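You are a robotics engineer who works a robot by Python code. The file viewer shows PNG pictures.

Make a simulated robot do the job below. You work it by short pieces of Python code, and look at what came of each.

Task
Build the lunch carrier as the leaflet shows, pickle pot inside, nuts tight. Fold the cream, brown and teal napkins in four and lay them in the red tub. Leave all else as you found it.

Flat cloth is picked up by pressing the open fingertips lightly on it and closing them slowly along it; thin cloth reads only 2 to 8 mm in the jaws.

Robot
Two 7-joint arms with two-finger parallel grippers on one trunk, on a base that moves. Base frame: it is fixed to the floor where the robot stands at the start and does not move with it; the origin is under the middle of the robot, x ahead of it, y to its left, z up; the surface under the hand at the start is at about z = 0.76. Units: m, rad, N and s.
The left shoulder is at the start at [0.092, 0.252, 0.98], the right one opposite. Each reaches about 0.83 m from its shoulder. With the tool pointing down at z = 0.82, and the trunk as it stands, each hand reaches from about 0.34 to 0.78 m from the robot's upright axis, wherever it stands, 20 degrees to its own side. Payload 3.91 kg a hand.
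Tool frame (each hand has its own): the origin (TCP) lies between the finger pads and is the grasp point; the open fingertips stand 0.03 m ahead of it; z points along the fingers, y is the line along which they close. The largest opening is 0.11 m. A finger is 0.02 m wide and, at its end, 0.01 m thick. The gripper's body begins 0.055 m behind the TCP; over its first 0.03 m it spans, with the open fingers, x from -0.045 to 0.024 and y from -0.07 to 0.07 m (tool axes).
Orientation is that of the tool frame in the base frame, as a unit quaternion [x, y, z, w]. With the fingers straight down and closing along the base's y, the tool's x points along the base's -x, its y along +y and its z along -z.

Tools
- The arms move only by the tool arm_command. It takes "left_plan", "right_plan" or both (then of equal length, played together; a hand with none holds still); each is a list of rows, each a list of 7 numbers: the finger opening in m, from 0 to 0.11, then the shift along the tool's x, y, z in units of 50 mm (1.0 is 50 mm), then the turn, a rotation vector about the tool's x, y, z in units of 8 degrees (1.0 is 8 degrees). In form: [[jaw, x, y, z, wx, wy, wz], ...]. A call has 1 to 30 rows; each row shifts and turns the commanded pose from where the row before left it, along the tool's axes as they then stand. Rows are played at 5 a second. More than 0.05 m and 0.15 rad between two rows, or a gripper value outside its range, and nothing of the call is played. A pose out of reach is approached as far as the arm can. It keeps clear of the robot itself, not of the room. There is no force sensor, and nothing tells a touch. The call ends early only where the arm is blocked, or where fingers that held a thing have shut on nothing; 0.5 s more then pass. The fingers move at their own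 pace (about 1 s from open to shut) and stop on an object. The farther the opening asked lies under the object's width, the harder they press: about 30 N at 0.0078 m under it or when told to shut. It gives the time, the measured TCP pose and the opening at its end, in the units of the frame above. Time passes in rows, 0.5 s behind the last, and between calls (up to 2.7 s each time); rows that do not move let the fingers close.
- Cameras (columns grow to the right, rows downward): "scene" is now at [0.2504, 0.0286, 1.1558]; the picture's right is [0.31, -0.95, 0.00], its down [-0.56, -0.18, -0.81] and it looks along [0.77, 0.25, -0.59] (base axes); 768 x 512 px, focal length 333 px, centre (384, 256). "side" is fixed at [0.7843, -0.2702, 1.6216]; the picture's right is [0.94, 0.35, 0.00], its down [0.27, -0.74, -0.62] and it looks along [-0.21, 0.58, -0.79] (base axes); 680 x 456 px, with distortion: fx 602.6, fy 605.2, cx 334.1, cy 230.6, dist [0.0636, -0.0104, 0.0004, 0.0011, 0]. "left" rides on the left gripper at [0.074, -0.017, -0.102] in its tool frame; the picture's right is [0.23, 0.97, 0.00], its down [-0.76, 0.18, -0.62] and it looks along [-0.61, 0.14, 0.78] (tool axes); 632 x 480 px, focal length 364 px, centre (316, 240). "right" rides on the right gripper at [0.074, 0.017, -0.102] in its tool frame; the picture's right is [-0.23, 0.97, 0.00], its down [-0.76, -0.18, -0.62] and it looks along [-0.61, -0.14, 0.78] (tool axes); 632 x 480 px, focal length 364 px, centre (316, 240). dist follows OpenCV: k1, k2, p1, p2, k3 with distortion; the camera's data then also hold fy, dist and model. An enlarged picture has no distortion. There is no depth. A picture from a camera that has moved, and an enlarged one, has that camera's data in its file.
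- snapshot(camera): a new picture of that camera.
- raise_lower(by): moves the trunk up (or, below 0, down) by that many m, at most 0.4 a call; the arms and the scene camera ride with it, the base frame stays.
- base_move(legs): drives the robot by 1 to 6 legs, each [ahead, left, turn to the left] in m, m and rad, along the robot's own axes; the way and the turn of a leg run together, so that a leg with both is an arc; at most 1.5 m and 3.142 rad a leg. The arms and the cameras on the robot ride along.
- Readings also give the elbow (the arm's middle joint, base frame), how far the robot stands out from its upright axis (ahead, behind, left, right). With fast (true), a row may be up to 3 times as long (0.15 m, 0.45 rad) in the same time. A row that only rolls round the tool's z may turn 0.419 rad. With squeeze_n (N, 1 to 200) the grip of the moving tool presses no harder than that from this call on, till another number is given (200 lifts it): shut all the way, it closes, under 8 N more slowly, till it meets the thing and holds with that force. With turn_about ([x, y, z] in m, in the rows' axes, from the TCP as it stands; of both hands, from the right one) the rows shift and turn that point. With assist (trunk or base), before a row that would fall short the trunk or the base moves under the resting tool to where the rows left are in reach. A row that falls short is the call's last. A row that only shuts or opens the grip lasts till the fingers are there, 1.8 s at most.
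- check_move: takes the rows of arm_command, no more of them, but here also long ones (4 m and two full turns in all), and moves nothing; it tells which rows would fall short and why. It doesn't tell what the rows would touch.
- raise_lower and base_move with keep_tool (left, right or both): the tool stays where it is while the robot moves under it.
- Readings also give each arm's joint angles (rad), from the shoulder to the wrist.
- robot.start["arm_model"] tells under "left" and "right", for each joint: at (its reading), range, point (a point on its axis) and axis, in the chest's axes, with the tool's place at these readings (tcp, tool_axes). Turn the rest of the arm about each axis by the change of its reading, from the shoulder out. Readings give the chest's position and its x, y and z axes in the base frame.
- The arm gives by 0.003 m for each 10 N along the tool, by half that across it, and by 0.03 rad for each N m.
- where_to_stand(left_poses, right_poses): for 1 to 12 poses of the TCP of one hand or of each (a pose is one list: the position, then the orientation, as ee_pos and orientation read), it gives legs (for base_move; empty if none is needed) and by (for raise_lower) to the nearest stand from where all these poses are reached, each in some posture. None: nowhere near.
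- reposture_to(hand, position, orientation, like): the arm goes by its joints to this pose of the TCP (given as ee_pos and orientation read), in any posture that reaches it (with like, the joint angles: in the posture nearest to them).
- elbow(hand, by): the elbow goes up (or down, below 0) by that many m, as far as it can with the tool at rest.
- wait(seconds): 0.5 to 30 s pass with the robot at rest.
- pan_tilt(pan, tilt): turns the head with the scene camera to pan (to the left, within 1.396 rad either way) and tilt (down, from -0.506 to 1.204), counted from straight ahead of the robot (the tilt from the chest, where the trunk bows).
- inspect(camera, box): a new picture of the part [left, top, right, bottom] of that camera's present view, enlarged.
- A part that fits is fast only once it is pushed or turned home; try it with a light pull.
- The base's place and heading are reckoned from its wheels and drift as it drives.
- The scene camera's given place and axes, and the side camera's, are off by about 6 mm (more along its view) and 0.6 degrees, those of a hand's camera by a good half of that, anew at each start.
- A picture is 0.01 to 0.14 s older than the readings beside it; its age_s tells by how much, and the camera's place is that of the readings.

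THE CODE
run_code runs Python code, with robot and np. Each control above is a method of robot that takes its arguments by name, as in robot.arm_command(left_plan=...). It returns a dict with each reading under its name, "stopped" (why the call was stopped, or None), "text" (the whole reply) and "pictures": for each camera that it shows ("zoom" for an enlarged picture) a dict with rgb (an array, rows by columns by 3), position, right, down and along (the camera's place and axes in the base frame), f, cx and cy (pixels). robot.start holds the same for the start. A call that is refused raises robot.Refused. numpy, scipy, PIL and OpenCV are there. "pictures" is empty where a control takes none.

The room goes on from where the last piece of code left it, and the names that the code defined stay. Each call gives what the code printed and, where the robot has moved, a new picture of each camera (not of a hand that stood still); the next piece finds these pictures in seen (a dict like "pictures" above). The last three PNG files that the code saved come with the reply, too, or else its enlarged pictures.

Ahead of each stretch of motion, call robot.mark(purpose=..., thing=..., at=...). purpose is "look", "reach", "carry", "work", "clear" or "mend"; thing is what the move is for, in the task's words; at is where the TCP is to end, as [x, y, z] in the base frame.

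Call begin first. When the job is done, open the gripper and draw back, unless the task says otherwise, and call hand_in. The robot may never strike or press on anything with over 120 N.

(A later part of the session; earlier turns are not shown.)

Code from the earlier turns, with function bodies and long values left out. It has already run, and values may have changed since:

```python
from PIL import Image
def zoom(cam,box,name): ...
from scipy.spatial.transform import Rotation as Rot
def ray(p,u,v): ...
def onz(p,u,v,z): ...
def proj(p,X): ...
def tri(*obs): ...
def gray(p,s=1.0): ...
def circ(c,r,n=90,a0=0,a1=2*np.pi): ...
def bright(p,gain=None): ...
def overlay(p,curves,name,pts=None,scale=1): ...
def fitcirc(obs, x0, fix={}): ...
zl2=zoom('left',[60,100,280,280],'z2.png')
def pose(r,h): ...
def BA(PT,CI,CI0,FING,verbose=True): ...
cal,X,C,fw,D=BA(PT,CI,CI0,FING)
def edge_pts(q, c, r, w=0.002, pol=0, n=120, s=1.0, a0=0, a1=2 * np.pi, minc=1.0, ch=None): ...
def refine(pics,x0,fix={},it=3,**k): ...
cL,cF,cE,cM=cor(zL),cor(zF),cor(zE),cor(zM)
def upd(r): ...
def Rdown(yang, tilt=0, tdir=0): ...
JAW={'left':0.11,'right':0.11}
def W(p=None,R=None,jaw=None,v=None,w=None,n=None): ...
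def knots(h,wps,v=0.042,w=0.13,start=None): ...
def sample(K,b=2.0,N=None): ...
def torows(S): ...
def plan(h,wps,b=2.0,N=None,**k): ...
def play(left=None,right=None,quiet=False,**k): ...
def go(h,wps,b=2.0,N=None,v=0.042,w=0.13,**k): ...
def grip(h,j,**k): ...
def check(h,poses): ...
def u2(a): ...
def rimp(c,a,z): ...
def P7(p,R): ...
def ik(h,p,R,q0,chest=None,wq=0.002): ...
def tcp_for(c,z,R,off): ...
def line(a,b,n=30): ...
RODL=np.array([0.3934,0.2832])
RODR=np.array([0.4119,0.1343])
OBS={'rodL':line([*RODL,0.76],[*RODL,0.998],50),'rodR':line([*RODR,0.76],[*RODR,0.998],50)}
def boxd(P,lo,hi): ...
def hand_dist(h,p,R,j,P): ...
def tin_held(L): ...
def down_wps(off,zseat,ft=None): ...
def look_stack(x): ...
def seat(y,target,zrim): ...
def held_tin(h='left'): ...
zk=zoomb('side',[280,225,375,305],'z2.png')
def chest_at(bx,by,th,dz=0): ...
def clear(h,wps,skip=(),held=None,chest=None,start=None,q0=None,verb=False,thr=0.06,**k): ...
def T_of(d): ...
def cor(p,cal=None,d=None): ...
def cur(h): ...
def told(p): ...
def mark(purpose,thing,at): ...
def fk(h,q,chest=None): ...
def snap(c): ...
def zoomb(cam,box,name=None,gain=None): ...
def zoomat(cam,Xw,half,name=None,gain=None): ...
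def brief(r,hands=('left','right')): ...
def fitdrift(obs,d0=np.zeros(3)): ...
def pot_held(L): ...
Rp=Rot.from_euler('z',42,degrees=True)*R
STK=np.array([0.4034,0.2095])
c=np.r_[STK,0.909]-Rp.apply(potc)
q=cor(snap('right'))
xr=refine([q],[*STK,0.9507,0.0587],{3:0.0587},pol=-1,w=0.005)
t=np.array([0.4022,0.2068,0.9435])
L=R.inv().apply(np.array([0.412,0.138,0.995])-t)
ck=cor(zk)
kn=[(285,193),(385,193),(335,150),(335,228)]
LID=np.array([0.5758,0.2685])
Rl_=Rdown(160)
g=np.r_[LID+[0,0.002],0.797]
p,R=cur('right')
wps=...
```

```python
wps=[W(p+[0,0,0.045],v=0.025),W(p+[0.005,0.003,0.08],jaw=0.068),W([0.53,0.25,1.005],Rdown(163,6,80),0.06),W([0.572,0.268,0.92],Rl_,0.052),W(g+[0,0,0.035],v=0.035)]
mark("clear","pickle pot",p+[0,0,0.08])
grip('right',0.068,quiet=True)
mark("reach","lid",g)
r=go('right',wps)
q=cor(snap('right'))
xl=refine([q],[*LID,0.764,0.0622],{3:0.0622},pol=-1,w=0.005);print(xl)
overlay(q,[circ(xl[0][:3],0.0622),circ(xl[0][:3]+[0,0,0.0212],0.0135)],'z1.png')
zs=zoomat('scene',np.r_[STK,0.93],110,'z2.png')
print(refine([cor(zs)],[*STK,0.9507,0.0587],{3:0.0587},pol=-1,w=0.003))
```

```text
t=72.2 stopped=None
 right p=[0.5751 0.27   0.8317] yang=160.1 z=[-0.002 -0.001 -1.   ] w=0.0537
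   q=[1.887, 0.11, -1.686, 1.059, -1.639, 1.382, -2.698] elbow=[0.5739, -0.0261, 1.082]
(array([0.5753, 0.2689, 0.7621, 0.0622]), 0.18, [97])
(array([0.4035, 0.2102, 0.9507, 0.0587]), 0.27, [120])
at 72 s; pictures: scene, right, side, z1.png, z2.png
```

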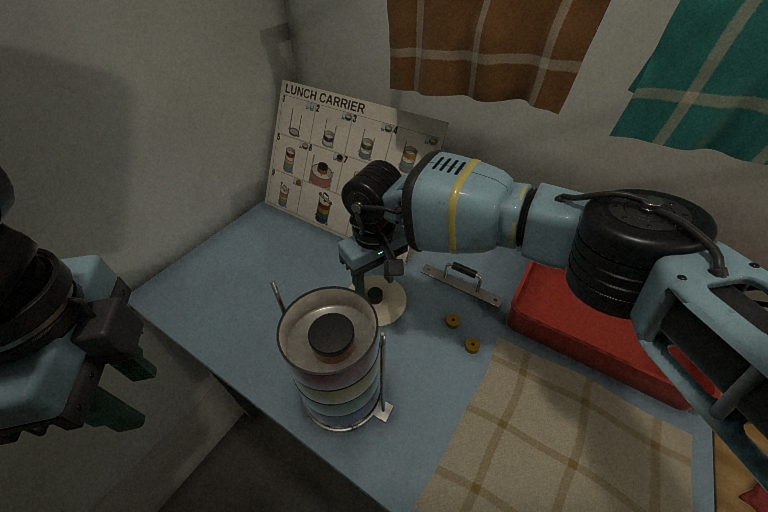

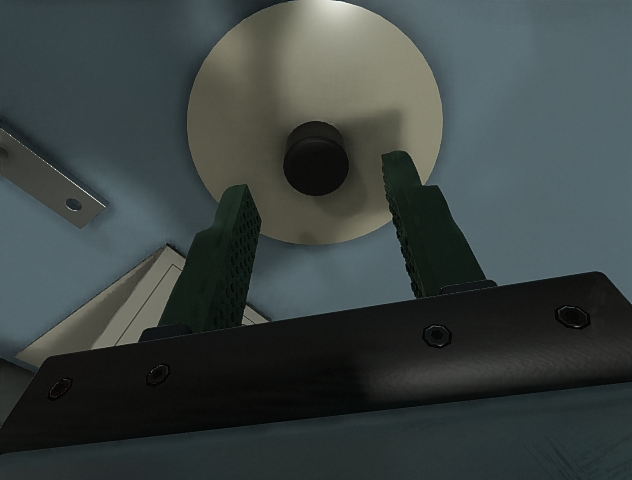

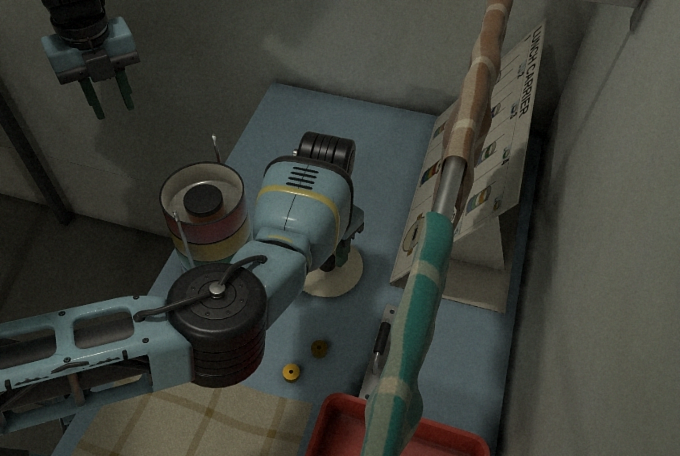

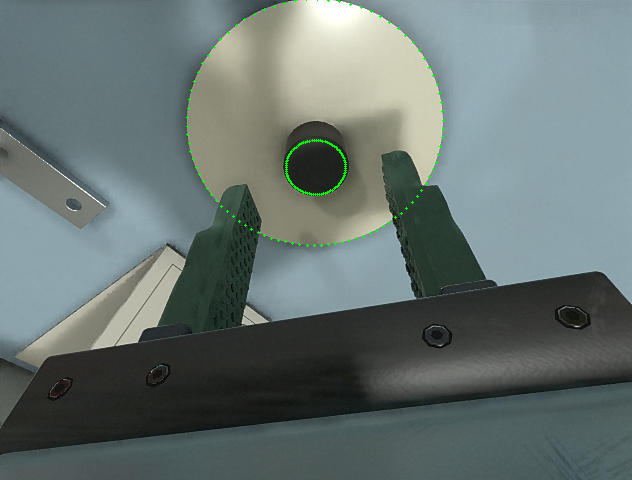

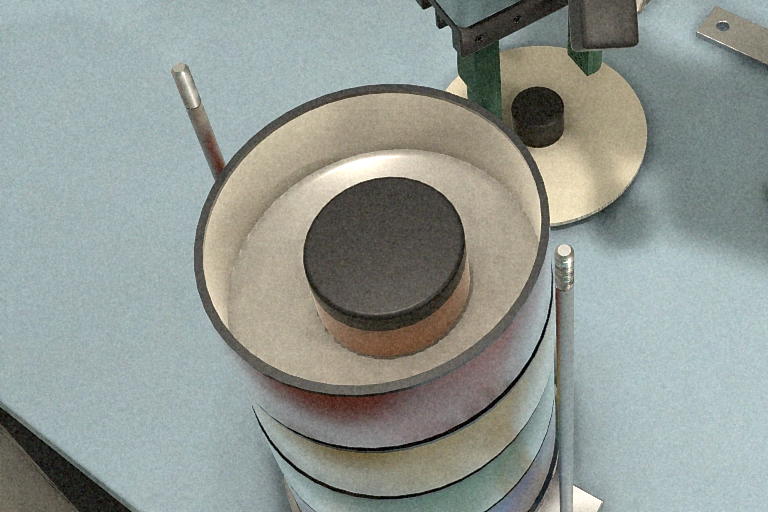

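```python
g=np.array([0.5753,0.2689,0.7955])
r=play(right=plan('right',[W(g,Rl_,0.046,v=0.02)])+[[0.01,0,0,0,0,0,0]],squeeze_n=25)
def held_lid():
    q=cor(snap('right'));p,R=cur('right');c=p+R.apply([0,0,0.0335])
    o=refine([q],[*c,0.0622],{3:0.0622},pol=-1,w=0.003);print('lid',o,R.inv().apply(o[0][:3]-p));return o[0]
xl=held_lid()
p,R=cur('right');R2=Rdown(115)
c=np.array([0.403,0.211,0.9477+0.004+0.0335])
wps=[W(p+[0,0,0.04],v=0.03),W([0.56,0.26,0.97],Rdown(148)),W([0.51,0.24,1.06],Rdown(133)),W([c[0],c[1],1.065],R2),W([c[0],c[1],1.035],v=0.018),W(c+[0,0,0.014],v=0.02)]
def lid_held(L): return np.hypot(np.maximum(np.hypot(L[:,0],L[:,1])-0.0622,0),np.maximum(np.maximum(0.033-L[:,2],L[:,2]-0.044),0))
clear('right',wps,held=lid_held)
if 0.02<r['right_width']<0.032:
    mark("carry","lid onto the red tin",c)
    r=go('right',wps)
    xl=held_lid()
    zs=zoomat('scene',np.r_[STK,0.95],110,'z2.png')
    zr=zoomb('right',[100,0,532,328],'z1.png')
```

```text
t=74.4 stopped=None
 right p=[0.5752 0.2687 0.795 ] yang=159.7 z=[-0.002 -0.001 -1.   ] w=0.0286
   q=[1.829, 0.089, -1.709, 1.005, -1.667, 1.328, -2.712] elbow=[0.566, -0.024, 1.062]
lid (array([0.5752, 0.2686, 0.7625, 0.0622]), 0.16, [94]) [-0.     -0.0001  0.0325]
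15 rows {'rodL': (0.011, 'held', 15), 'rodR': (0.015, 'held', 12), 'leaflet': (0.058, 'held', 0), 'stack': (0.004, 'held', 15)} q end [ 2.2   0.14 -1.58  1.72 -1.42  1.56 -1.29] ik err 0.000
t=77.8 stopped=None
 right p=[0.4037 0.2105 0.9994] yang=115.0 z=[-0.003 -0.003 -1.   ] w=0.0286
   q=[2.211, 0.143, -1.595, 1.724, -1.4, 1.546, -1.297] elbow=[0.58, -0.0349, 1.1919]
lid (array([0.4041, 0.2101, 0.9669, 0.0622]), 0.27, [69]) [-0.0004 -0.0005  0.0325]
at 78 s; pictures: scene, right, side, z2.png, z1.png
```

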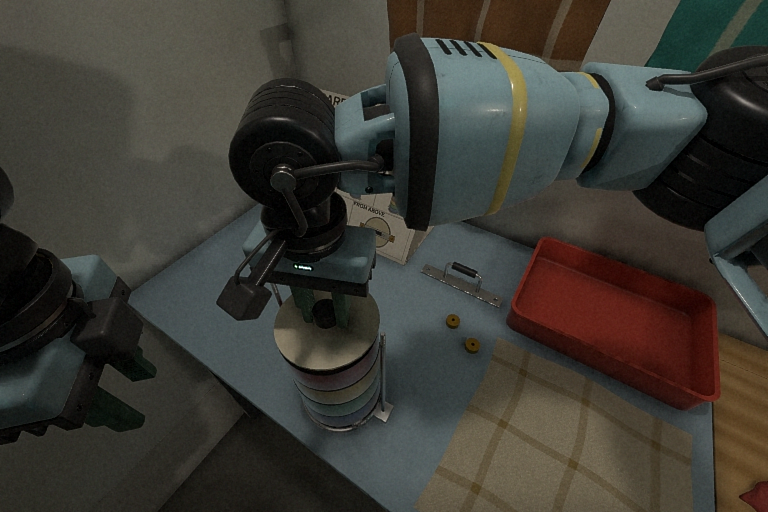

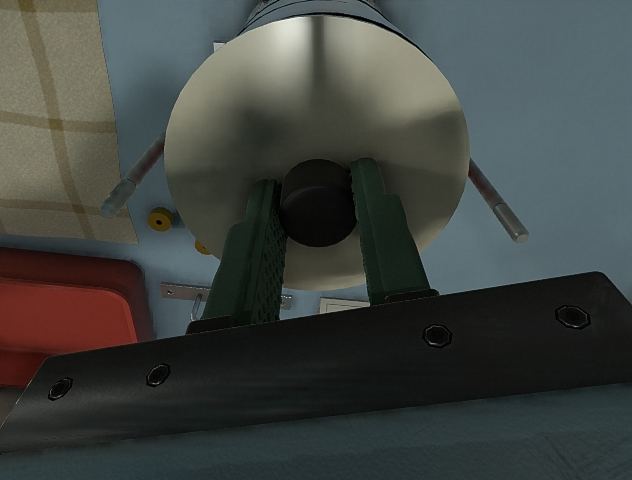

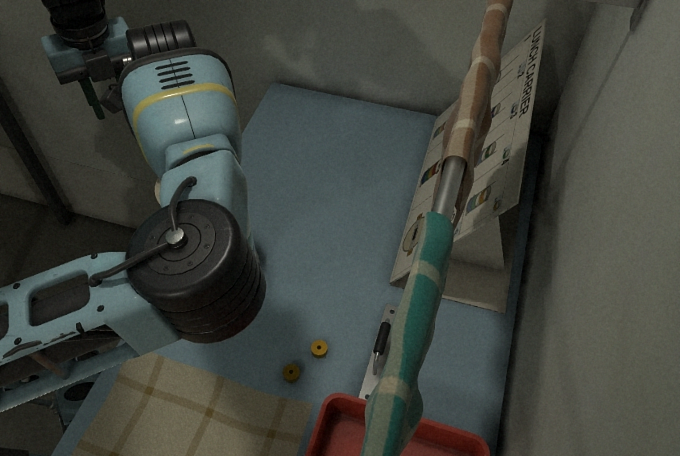

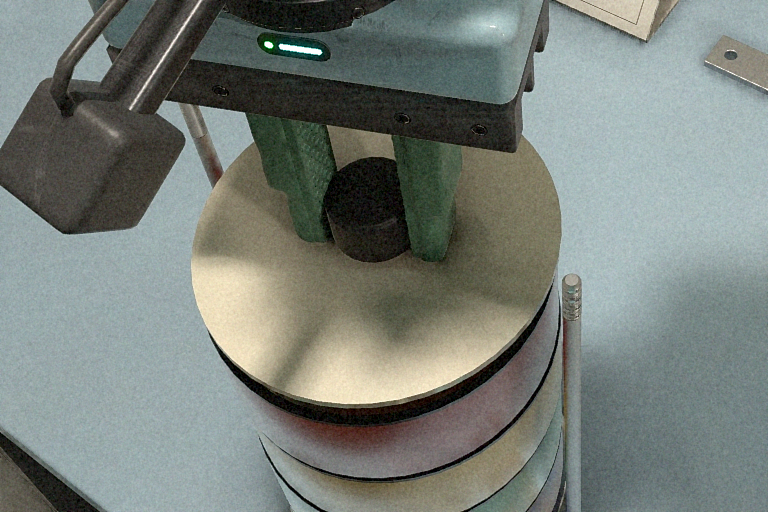

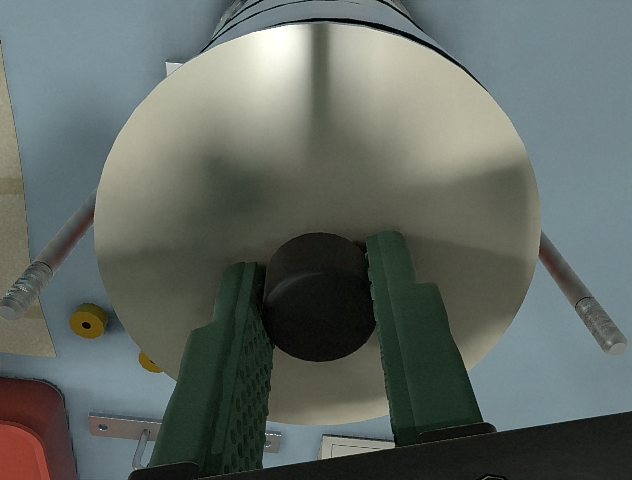

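```python
def rods_from(q,a,b,sep=0.150):
    from scipy.optimize import brentq
    z=brentq(lambda z:np.linalg.norm(onz(q,*a,z)-onz(q,*b,z))-sep,0.93,1.05)
    return onz(q,*a,z),onz(q,*b,z)
zrR=zoomb('right',[85,165,165,226],'z1.png');zrL=zoomb('right',[475,195,555,256],'z2.png')
A,B=rods_from(cor(zr),(8,312),(618,348));print(A,B,(A+B)/2)
o=refine([cor(zs)],[0.404,0.209,0.970,0.0622],{3:0.0622},pol=-1,w=0.003,a0=np.radians(-60),a1=np.radians(200));print(o)
overlay(cor(zs),[circ(o[0][:3],0.0622),circ([0.4035,0.2102,0.9507],0.062)],'z3.png')
```

```text
[0.4126 0.1364 0.9947] [0.3934 0.2851 0.9947] [0.403  0.2107 0.9947]
(array([0.4015, 0.2031, 0.9769, 0.0622]), 0.43, [48])
at 78 s; pictures: z1.png, z2.png, z3.png
```

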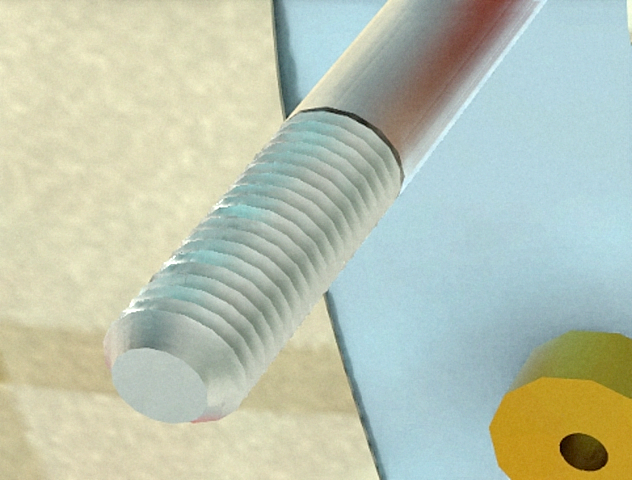

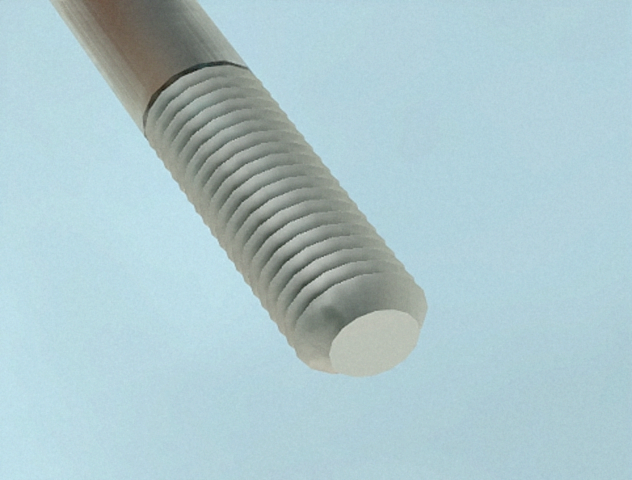

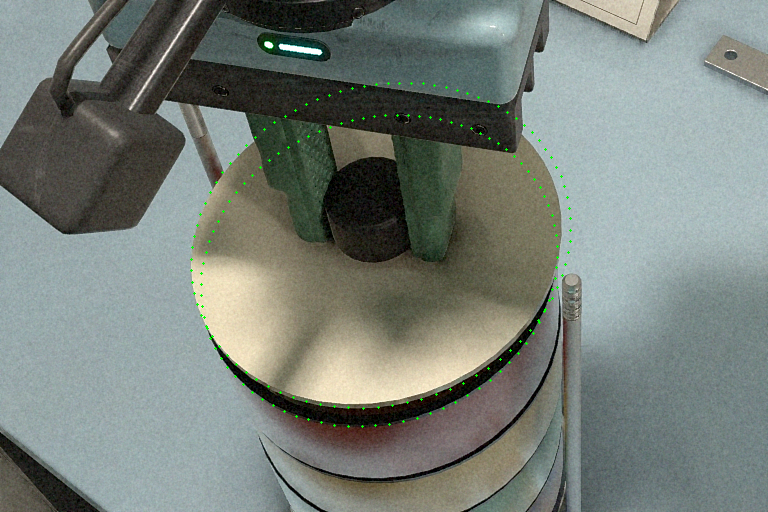

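```python
p,R=cur('right')
A,B=rods_from(cor(zr),*[proj(cor(zr),onz(cor(z_),*uv,0.99))[0] for z_,uv in((zrR,(158,385)),(zrL,(374,343)))]);print(A,B,(A+B)/2)
t=p+[-0.0005,0.0011,0]
r=go('right',[W(t+[0,0,-0.004],R2,v=0.006),W(t+[0,0,-0.0175],v=0.006)],b=1)
xl=held_lid()
zs=zoomat('scene',np.r_[STK,0.95],110,'z2.png')
```

```text
[0.4128 0.1363 0.995 ] [0.3936 0.285  0.995 ] [0.4032 0.2107 0.995 ]
t=78.8 stopped=None
 right p=[0.4029 0.2122 0.9843] yang=115.0 z=[ 0.005  0.003 -1.   ] w=0.0286
   q=[2.19, 0.138, -1.616, 1.73, -1.435, 1.524, -1.29] elbow=[0.5799, -0.0331, 1.1839]
lid (array([0.4038, 0.2124, 0.9522, 0.0622]), 0.22, [66]) [-0.0007 -0.0002  0.0321]
at 79 s; pictures: scene, right, side, z2.png
```

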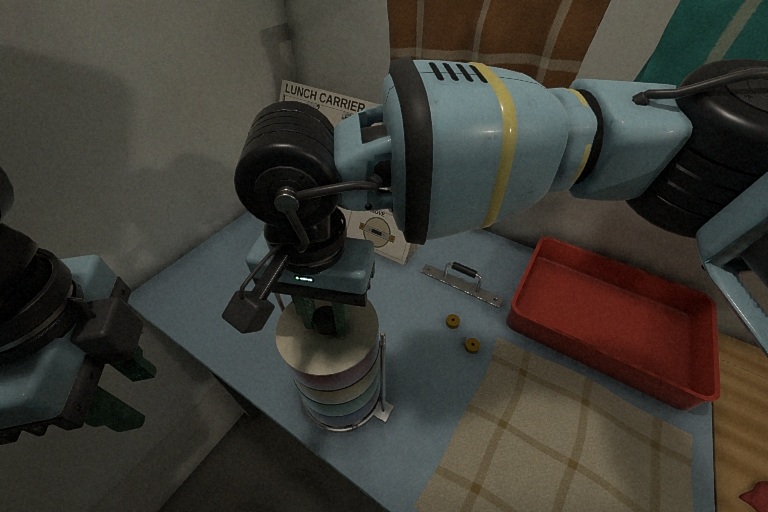

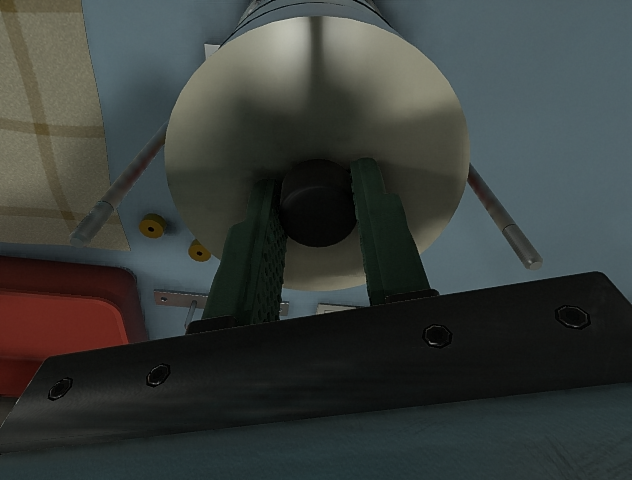

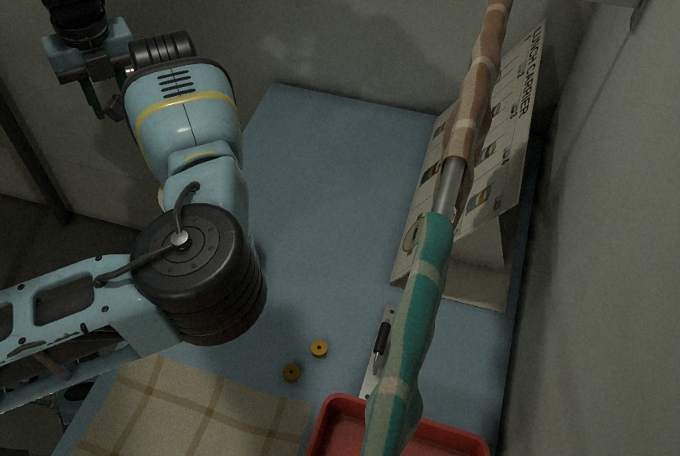

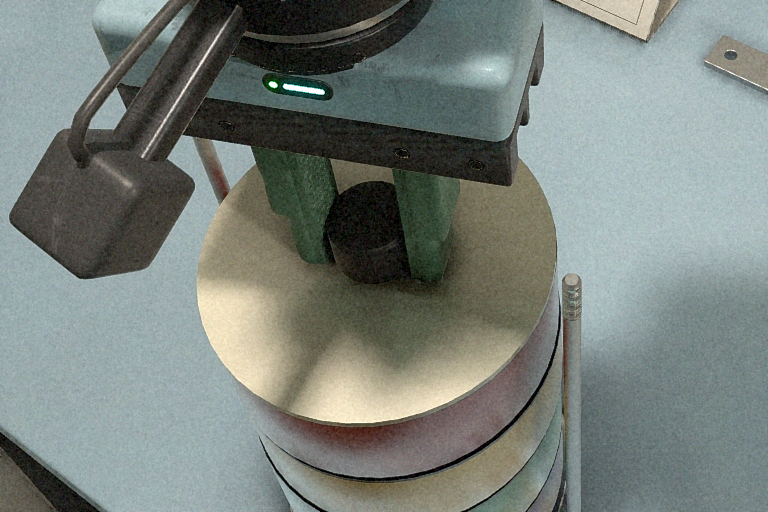

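```python
del OBS['handle']
OBS['stack']=np.concatenate([circ([0.4033,0.2093,z],0.062,40) for z in (0.8,0.85,0.9,0.955)])
HB=np.array([0.7105,0.148,0.807-0.004]);Rb=Rdown(2.4,12,-87.6);a=Rb.apply([0,0,1.])
g=HB-a*0.012
p,R=cur('right')
wps=[W(p+[0,0,0.045],v=0.03),W([0.53,0.19,1.03],Rdown(72,4,-30),0.05),W([0.635,0.17,0.93],Rdown(28,10,-70),0.05),W([0.69,0.16,0.865],Rb,0.046),W(g-a*0.033,v=0.025)]
JAW['right']=0.046
clear('right',wps+[W(g)],verb=True)
check('right',[(k['p'],k['R'] or (R if i<1 else Rb)) for i,k in enumerate(wps)]+[(g,Rb)])
```

```text
0 [0.403 0.212 0.984] [ 2.19  0.14 -1.62  1.73 -1.43  1.52 -1.29] [ 0.58 -0.04  1.18] 0.0
1 [0.403 0.212 0.996] [ 2.21  0.14 -1.6   1.72 -1.41  1.54 -1.29] [ 0.58 -0.04  1.19] 0.0
2 [0.406 0.212 1.016] [ 2.24  0.14 -1.57  1.71 -1.38  1.57 -1.29] [ 0.58 -0.04  1.2 ] 0.0
3 [0.418 0.21  1.028] [ 2.26  0.16 -1.57  1.7  -1.36  1.59 -1.25] [ 0.58 -0.05  1.21] 0.0
4 [0.438 0.206 1.029] [ 2.27  0.2  -1.58  1.69 -1.36  1.6  -1.17] [ 0.59 -0.06  1.21] 0.0
5 [0.459 0.202 1.03 ] [ 2.27  0.23 -1.6   1.68 -1.37  1.6  -1.1 ] [ 0.6  -0.07  1.21] 0.0
6 [0.48  0.199 1.03 ] [ 2.28  0.27 -1.61  1.67 -1.37  1.61 -1.03] [ 0.6  -0.08  1.21] 0.0
7 [0.5   0.195 1.03 ] [ 2.28  0.29 -1.63  1.64 -1.37  1.61 -0.96] [ 0.61 -0.09  1.21] 0.0
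8 [0.521 0.192 1.028] [ 2.29  0.32 -1.64  1.62 -1.38  1.62 -0.89] [ 0.61 -0.09  1.21] 0.0
9 [0.54  0.188 1.02 ] [ 2.28  0.34 -1.67  1.59 -1.39  1.62 -0.81] [ 0.61 -0.1   1.21] 0.0
10 [0.557 0.185 1.005] [ 2.26  0.35 -1.7   1.57 -1.41  1.61 -0.73] [ 0.62 -0.1   1.2 ] 0.0
11 [0.573 0.182 0.989] [ 2.24  0.36 -1.73  1.54 -1.42  1.6  -0.65] [ 0.62 -0.1   1.2 ] 0.0
12 [0.59  0.179 0.973] [ 2.22  0.36 -1.75  1.5  -1.44  1.59 -0.58] [ 0.62 -0.11  1.19] 0.0
13 [0.607 0.175 0.957] [ 2.2   0.37 -1.78  1.45 -1.45  1.58 -0.5 ] [ 0.62 -0.11  1.18] 0.0
14 [0.624 0.172 0.941] [ 2.17  0.37 -1.8   1.39 -1.46  1.57 -0.44] [ 0.62 -0.1   1.17] 0.0
15 [0.64  0.169 0.924] [ 2.14  0.36 -1.82  1.33 -1.47  1.56 -0.37] [ 0.62 -0.1   1.16] 0.0
16 [0.655 0.166 0.906] [ 2.11  0.36 -1.84  1.27 -1.47  1.55 -0.3 ] [ 0.62 -0.1   1.15] 0.0
17 [0.67  0.164 0.888] [ 2.08  0.35 -1.85  1.19 -1.47  1.53 -0.24] [ 0.62 -0.1   1.14] 0.0
18 [0.686 0.161 0.87 ] [ 2.05  0.33 -1.86  1.1  -1.47  1.52 -0.2 ] [ 0.62 -0.09  1.13] 0.0
19 [0.701 0.158 0.852] [ 2.01  0.32 -1.87  1.02 -1.48  1.5  -0.22] [ 0.62 -0.09  1.12] 0.0
20 [0.709 0.154 0.829] [ 1.97  0.31 -1.88  0.97 -1.49  1.47 -0.25] [ 0.61 -0.09  1.1 ] 0.0
21 [0.71  0.15  0.815] [ 1.95  0.31 -1.88  0.95 -1.5   1.44 -0.26] [ 0.61 -0.09  1.1 ] 0.0
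21 rows {'rodL': (0.031, 'f', 0), 'rodR': (0.036, 'f', 3), 'leaflet': (0.03, 'cam', 21), 'hang': (0.022, 'arm', 18), 'stack': (0.019, 'f', 0)} q end [ 1.95  0.31 -1.88  0.95 -1.5   1.44 -0.26] ik err 0.000
every row is in reach
at 79 s; pictures: scene, side
```

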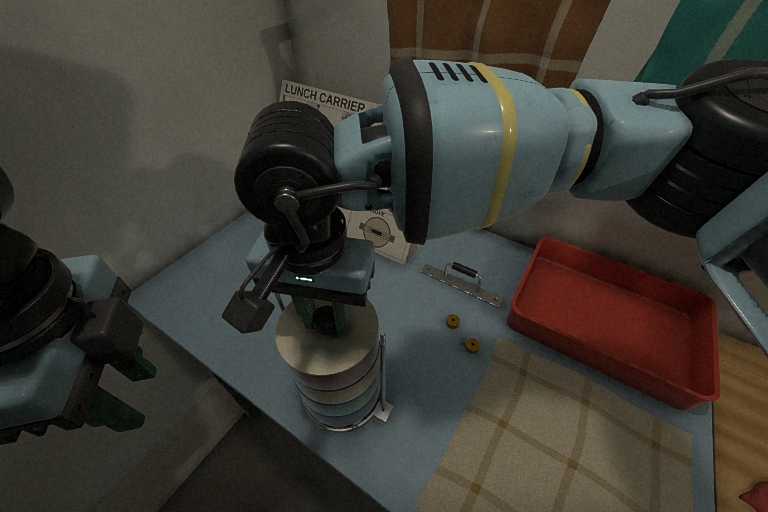

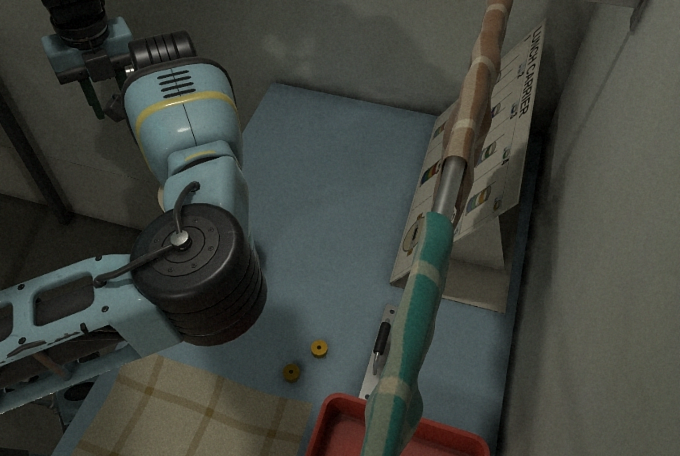

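```python
mark("clear","lid",p+[0,0,0.045])
grip('right',0.046)
mark("reach","handle bar",g)
r=go('right',wps);print('target',wps[-1]['p'])
za=zoomb('right',[120,0,520,304],'z1.png');ca=cor(za)
overlay(ca,[circ(X['holeL']-[0,0,0.004],0.0045,20),circ(X['holeR']-[0,0,0.004],0.0045,20),line(HB+[0.001,-0.024,0],HB+[-0.001,0.024,0],10)],'z1.png')
```

```text
t=79.4 stopped=None
 right p=[0.4027 0.2125 0.9835] yang=115.0 z=[ 0.005  0.003 -1.   ] w=0.0454
   q=[2.189, 0.138, -1.616, 1.73, -1.436, 1.522, -1.288] elbow=[0.5799, -0.0331, 1.1839]
t=83.8 stopped=None
 right p=[0.7103 0.1574 0.8441] yang=2.3 z=[ 0.004 -0.209 -0.978] w=0.0456
   q=[1.993, 0.302, -1.874, 0.956, -1.471, 1.494, -0.26] elbow=[0.6131, -0.0781, 1.111]
target [0.7101 0.1573 0.847 ]
at 84 s; pictures: scene, right, side, z1.png
```

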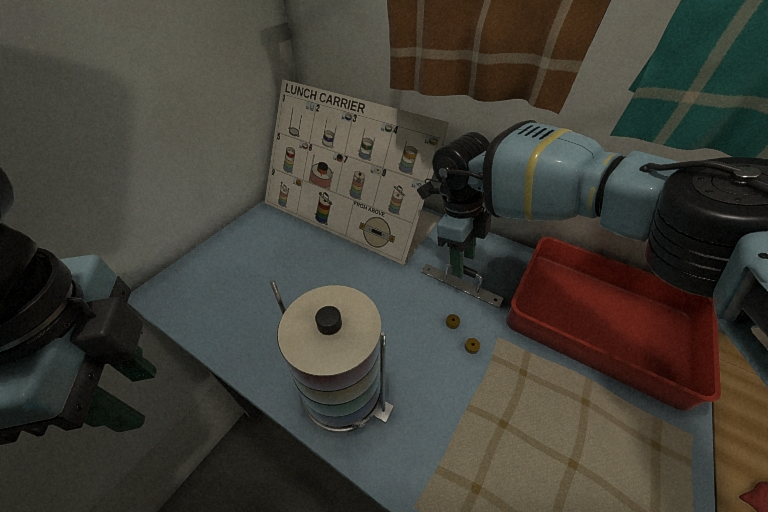

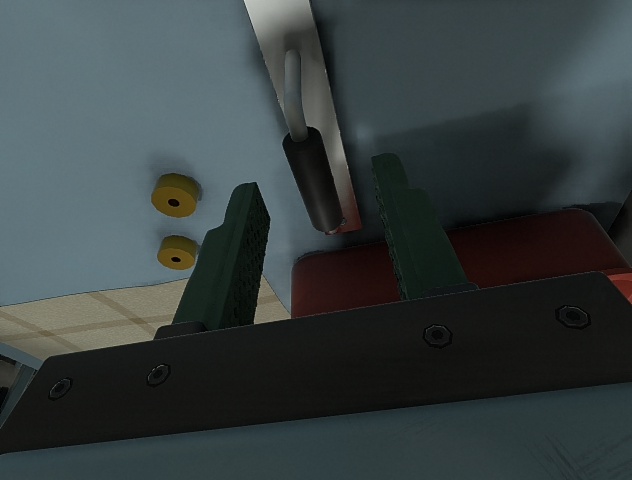

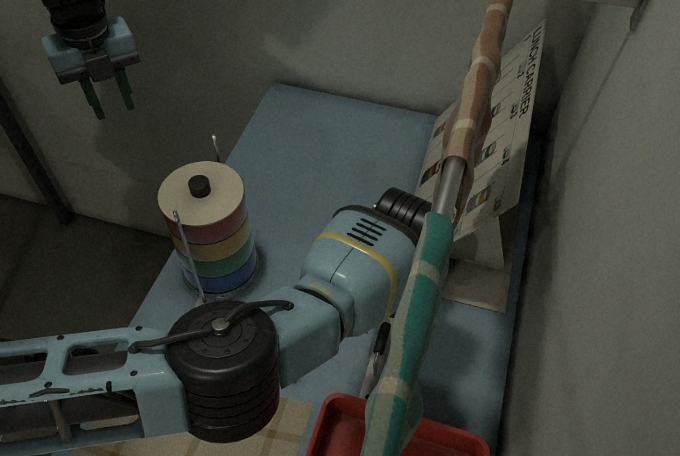

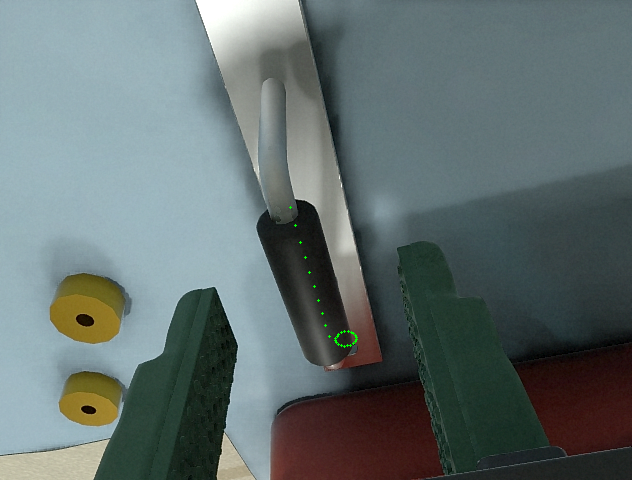

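```python
CMD={h:cur(h) for h in('left','right')}
_knots0=knots
def knots(h,wps,v=0.042,w=0.13,start=None):
    return _knots0(h,wps,v,w,start if start is not None else (*CMD[h],JAW[h]))
def integ(h,rows):
    p,R=CMD[h]
    for rw in rows:
        p=p+R.apply(np.array(rw[1:4])*0.05);R=R*Rot.from_rotvec(np.array(rw[4:7])*np.radians(8))
    CMD[h]=(p,R)
def resync(*hs):
    for h in hs or('left','right'): CMD[h]=cur(h)
def play(left=None,right=None,quiet=False,**k):
    n=len(left or right);r=None
    for i in range(0,n,30):
        a={}
        if left: a['left_plan']=left[i:i+30]
        if right: a['right_plan']=right[i:i+30]
        r=upd(robot.arm_command(**a,**k))
        for h in('left','right'):
            if h+'_plan' in a: JAW[h]=a[h+'_plan'][-1][0];integ(h,a[h+'_plan'])
        if r['stopped']: print('STOPPED',r['text']);resync(*[h for h in('left','right') if h+'_plan' in a]);break
    if not quiet:
        hs=[h for h,x in(('left',left),('right',right)) if x];brief(r,hs)
        for h in hs: print('   meas-cmd mm',np.round((cur(h)[0]-CMD[h][0])*1000,1),'rot',np.round((cur(h)[1]*CMD[h][1].inv()).as_rotvec(),3))
    return r
def check(h,poses):
    S=[(*CMD[h],JAW[h])]+[(np.array(a,float),b,JAW[h]) for a,b in poses]
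    r=robot.check_move(**{h+'_plan':torows(S)});print(r['text'])
g=np.array([0.7098,0.1495,0.8155])
r=play(right=plan('right',[W(g,Rb,0.036,v=0.018)])+[[0.0,0,0,0,0,0,0]],squeeze_n=45)
za=zoomb('right',[180,0,440,198],'z1.png');ca=cor(za)
print(proj(ca,X['holeL']-[0,0,0.004]))
zs=zoomat('scene',HB-[0,0,0.02],70,'z2.png')
```

```text
t=85.4 stopped=None
 right p=[0.7098 0.1492 0.8159] yang=2.3 z=[ 0.008 -0.205 -0.979] w=0.0151
   q=[1.951, 0.316, -1.887, 0.972, -1.497, 1.442, -0.248] elbow=[0.6143, -0.0829, 1.0981]
   meas-cmd mm [ 0.  -0.3  0.4] rot [ 0.002  0.    -0.001]
[[ 179.9047 -174.9491]]
at 85 s; pictures: scene, right, side, z1.png, z2.png
```

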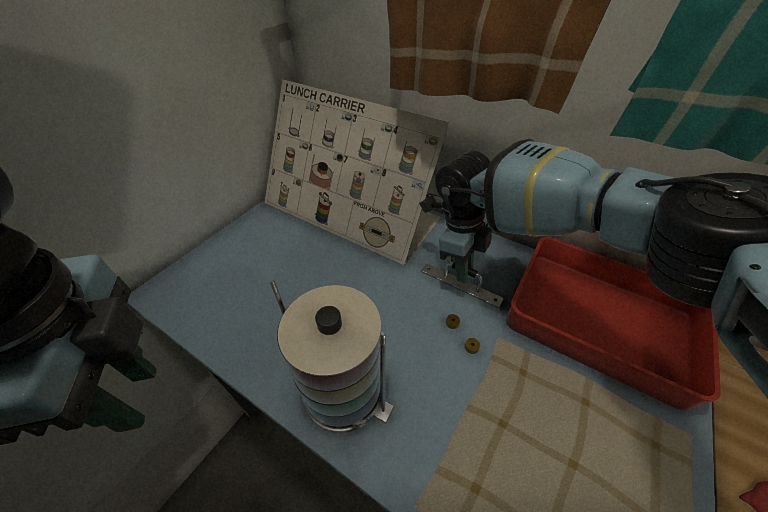

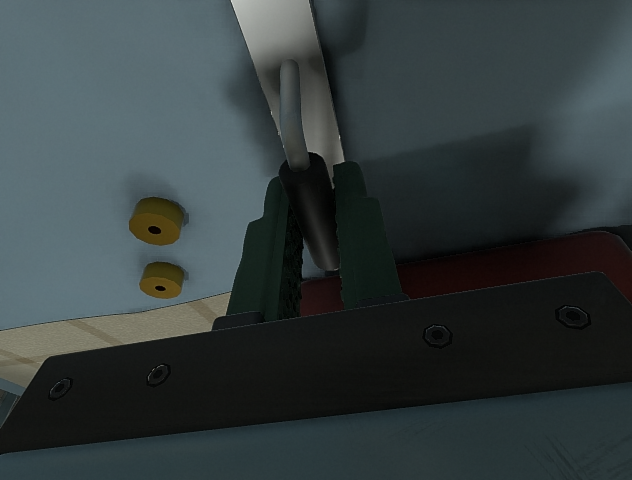

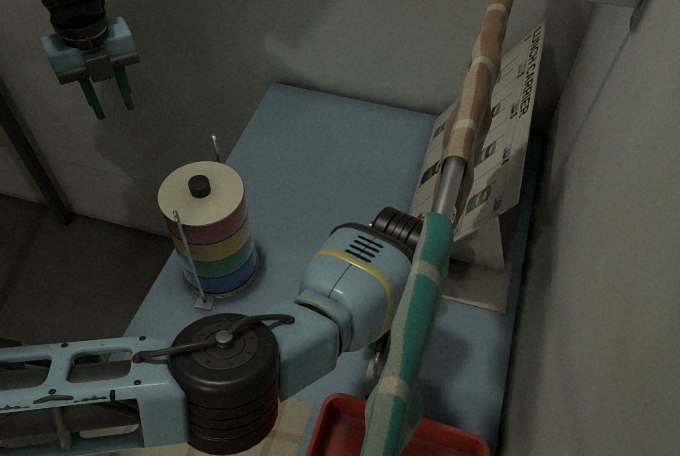

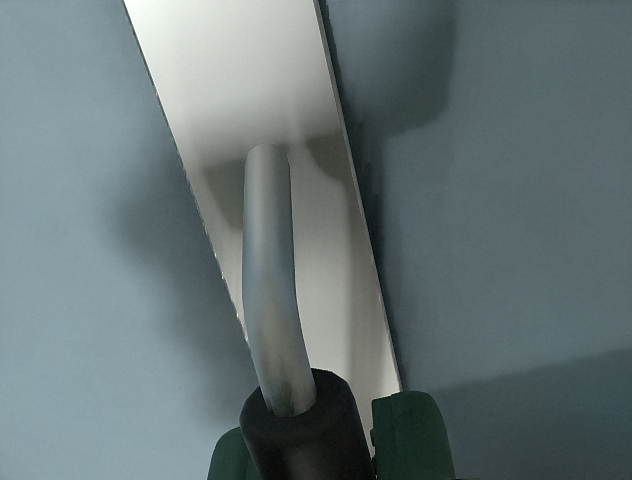

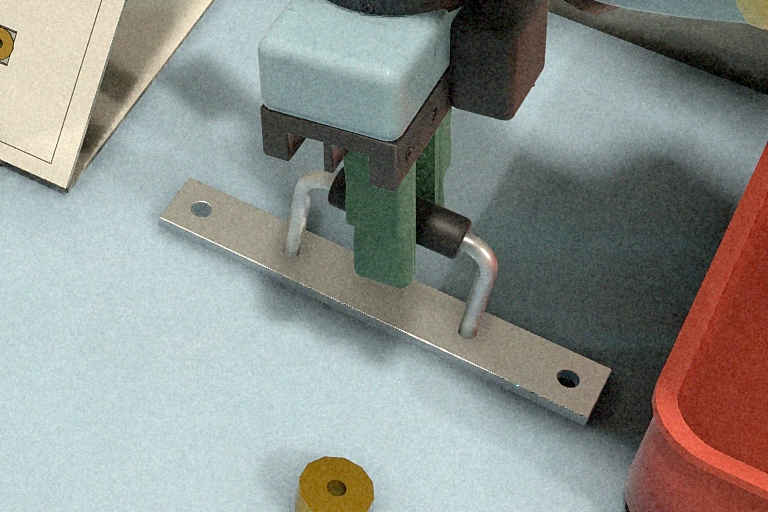

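```python
cs_=cor(zs);print(onz(cs_,201,209,0.7617),onz(cs_,568,378,0.7617))
barpts={n:onz(cs_,u,v,0.7617) for n,(u,v) in dict(FL=(191,178),NL=(160,217),FR=(611,370),NR=(587,417)).items()};print(barpts)
p,R=cur('right')
# bar's long edges in the hand camera
for zz in(0.757,0.759,0.761):
    e1=[onz(ca,*uv,zz) for uv in[(124,0),(247,345)]];e2=[onz(ca,*uv,zz) for uv in[(313,0),(399,388)]]
    print(zz,np.round(e1,4).tolist(),np.round(e2,4).tolist(),'post',onz(ca,267,156,zz))
```

```text
[0.7087 0.2231 0.7617] [0.714  0.0728 0.7617]
{'FL': array([0.7208, 0.2347, 0.7617]), 'NL': array([0.6959, 0.2343, 0.7617]), 'FR': array([0.7263, 0.0613, 0.7617]), 'NR': array([0.7016, 0.0607, 0.7617])}
0.757 [[0.6942, 0.2069, 0.757], [0.6963, 0.1483, 0.757]] [[0.7199, 0.2017, 0.757], [0.7232, 0.1318, 0.757]] post [0.7084 0.182  0.757 ]
0.759 [[0.6946, 0.2074, 0.759], [0.6967, 0.1497, 0.759]] [[0.7199, 0.2023, 0.759], [0.7232, 0.1334, 0.759]] post [0.7086 0.1829 0.759 ]
0.761 [[0.695, 0.208, 0.761], [0.6971, 0.1511, 0.761]] [[0.72, 0.2029, 0.761], [0.7232, 0.135, 0.761]] post [0.7088 0.1838 0.761 ]
at 85 s; pictures: none, as the robot has not moved
```

```python
barc=R.inv().apply(np.array([0.7098,0.1475,0.7605])-p)
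Rb2=Rot.from_euler('z',7.2-2.3,degrees=True)*CMD['right'][1]
c=np.array([0.4032,0.2107,1.008])-Rb2.apply(barc);print(c)
bax=R.inv().apply([-np.sin(0.04),np.cos(0.04),0])
def bar_held(L):
    d=L-barc;t=np.clip(d@bax,-0.08,0.08);return np.linalg.norm(d-t[:,None]*bax,axis=1)-0.013
wps=[W(p+[0,0,0.025],v=0.02),W([0.665,0.152,0.89],v=0.035),W([0.56,0.18,1.04]),W([0.48,0.2,1.085],Rb2),W(c+[0,0,0.018]),W(c,v=0.012)]
clear('right',wps,held=bar_held)
check('right',[(k['p'],k['R'] or (Rb if i<3 else Rb2)) for i,k in enumerate(wps)])
```

```text
[0.4031 0.2125 1.0634]
15 rows {'rodL': (-0.003, 'held', 15), 'rodR': (-0.003, 'held', 15), 'leaflet': (0.031, 'cam', 0), 'hang': (0.023, 'arm', 3), 'tub': (0.019, 'held', 4), 'stack': (0.04, 'held', 15)} q end [ 2.39  0.02 -1.64  1.49 -1.13  1.73  0.46] ik err 0.000
every row is in reach
at 85 s; pictures: scene, side
```

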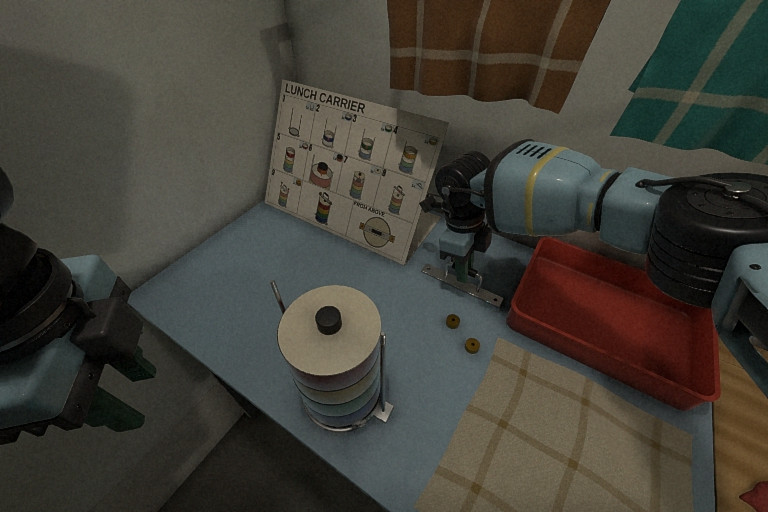

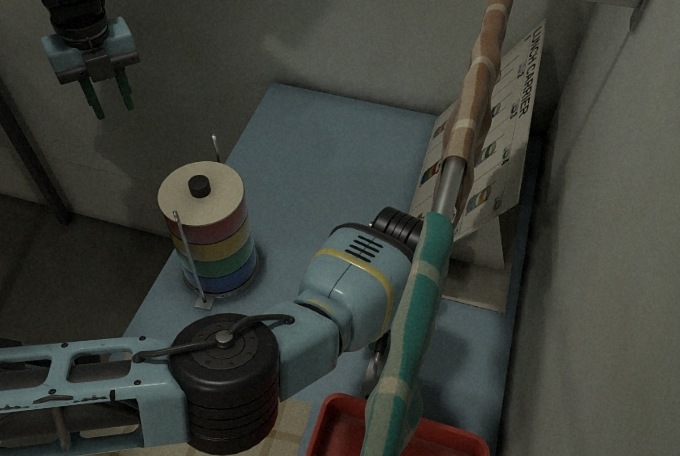

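```python
zRL=zoomat('scene',np.r_[RODL,0.998],32,'z1.png');zRR=zoomat('scene',np.r_[RODR,0.998],32,'z2.png')
zREF=zoomat('scene',np.r_[RODR,0.765],32)
mark("carry","handle bar onto the rods",c-[0,0,0.032])
r=go('right',wps)
zB_=zoomat('scene',np.r_[STK,1.01],100,'z3.png')
```

```text
t=88.8 stopped=None
 right p=[0.4011 0.2111 1.0638] yang=7.5 z=[ 0.028 -0.205 -0.978] w=0.0151
   q=[2.391, 0.023, -1.642, 1.499, -1.121, 1.723, 0.466] elbow=[0.542, -0.015, 1.2502]
   meas-cmd mm [-1.9 -1.4  0.4] rot [ 0.001 -0.001  0.003]
at 89 s; pictures: scene, right, side, z1.png, z2.png, z3.png
```

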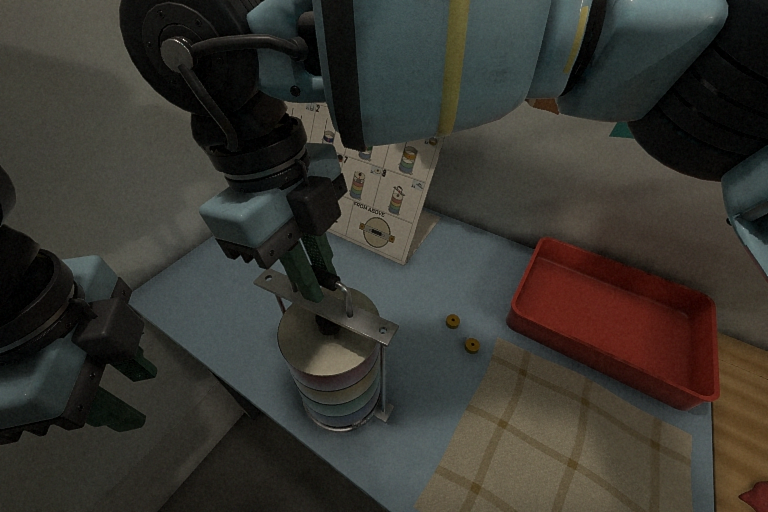

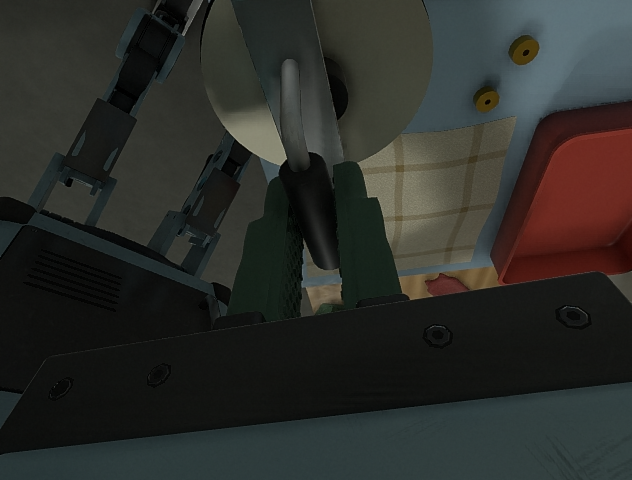

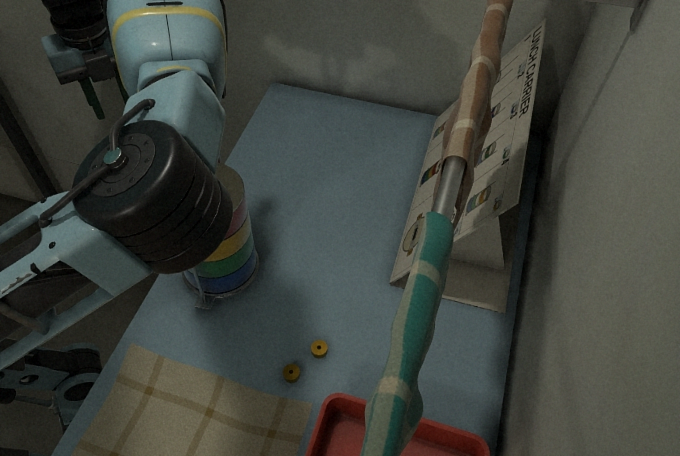

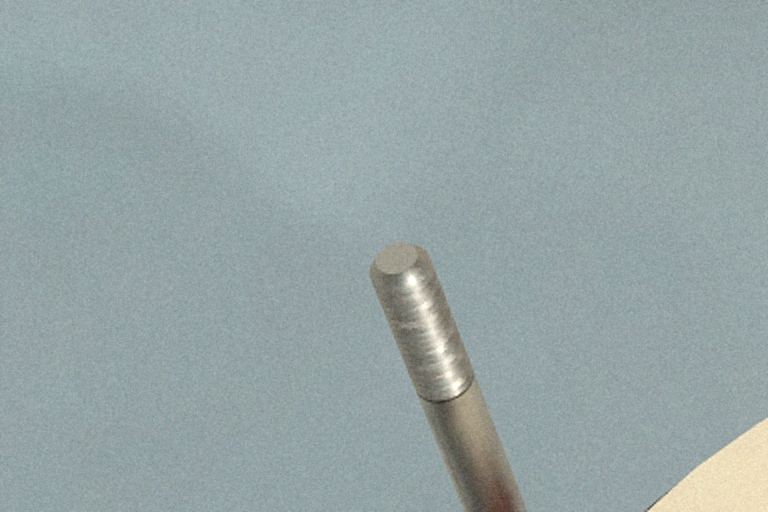

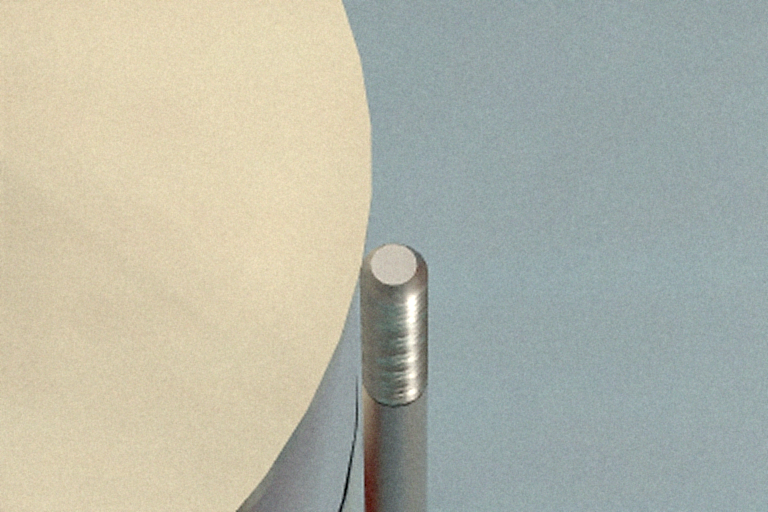

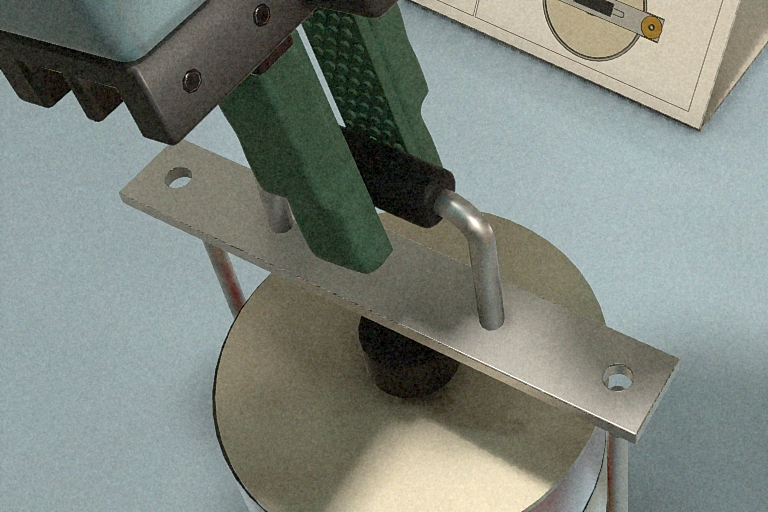

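```python
zHL=zoomat('scene',np.r_[RODL,1.01],32,'z1.png');zHR=zoomat('scene',np.r_[RODR,1.01],32,'z2.png')
zREF2=zoomat('scene',np.r_[RODR,0.765],32)
print(zREF['position'],zREF2['position'],zREF['along'],zREF2['along'],zREF['cx'],zREF2['cx'],zREF['cy'],zREF2['cy'])
Image.fromarray(np.concatenate([bright(zREF),bright(zREF2)],0)).save('z3.png')
```

```text
[0.2604 0.0353 1.3044] [0.2602 0.0351 1.3055] [ 0.5482  0.4066 -0.7309] [ 0.5482  0.4065 -0.7309] 395.9 395.9 -1583.6 -1583.6
at 89 s; pictures: z1.png, z2.png, z3.png
```

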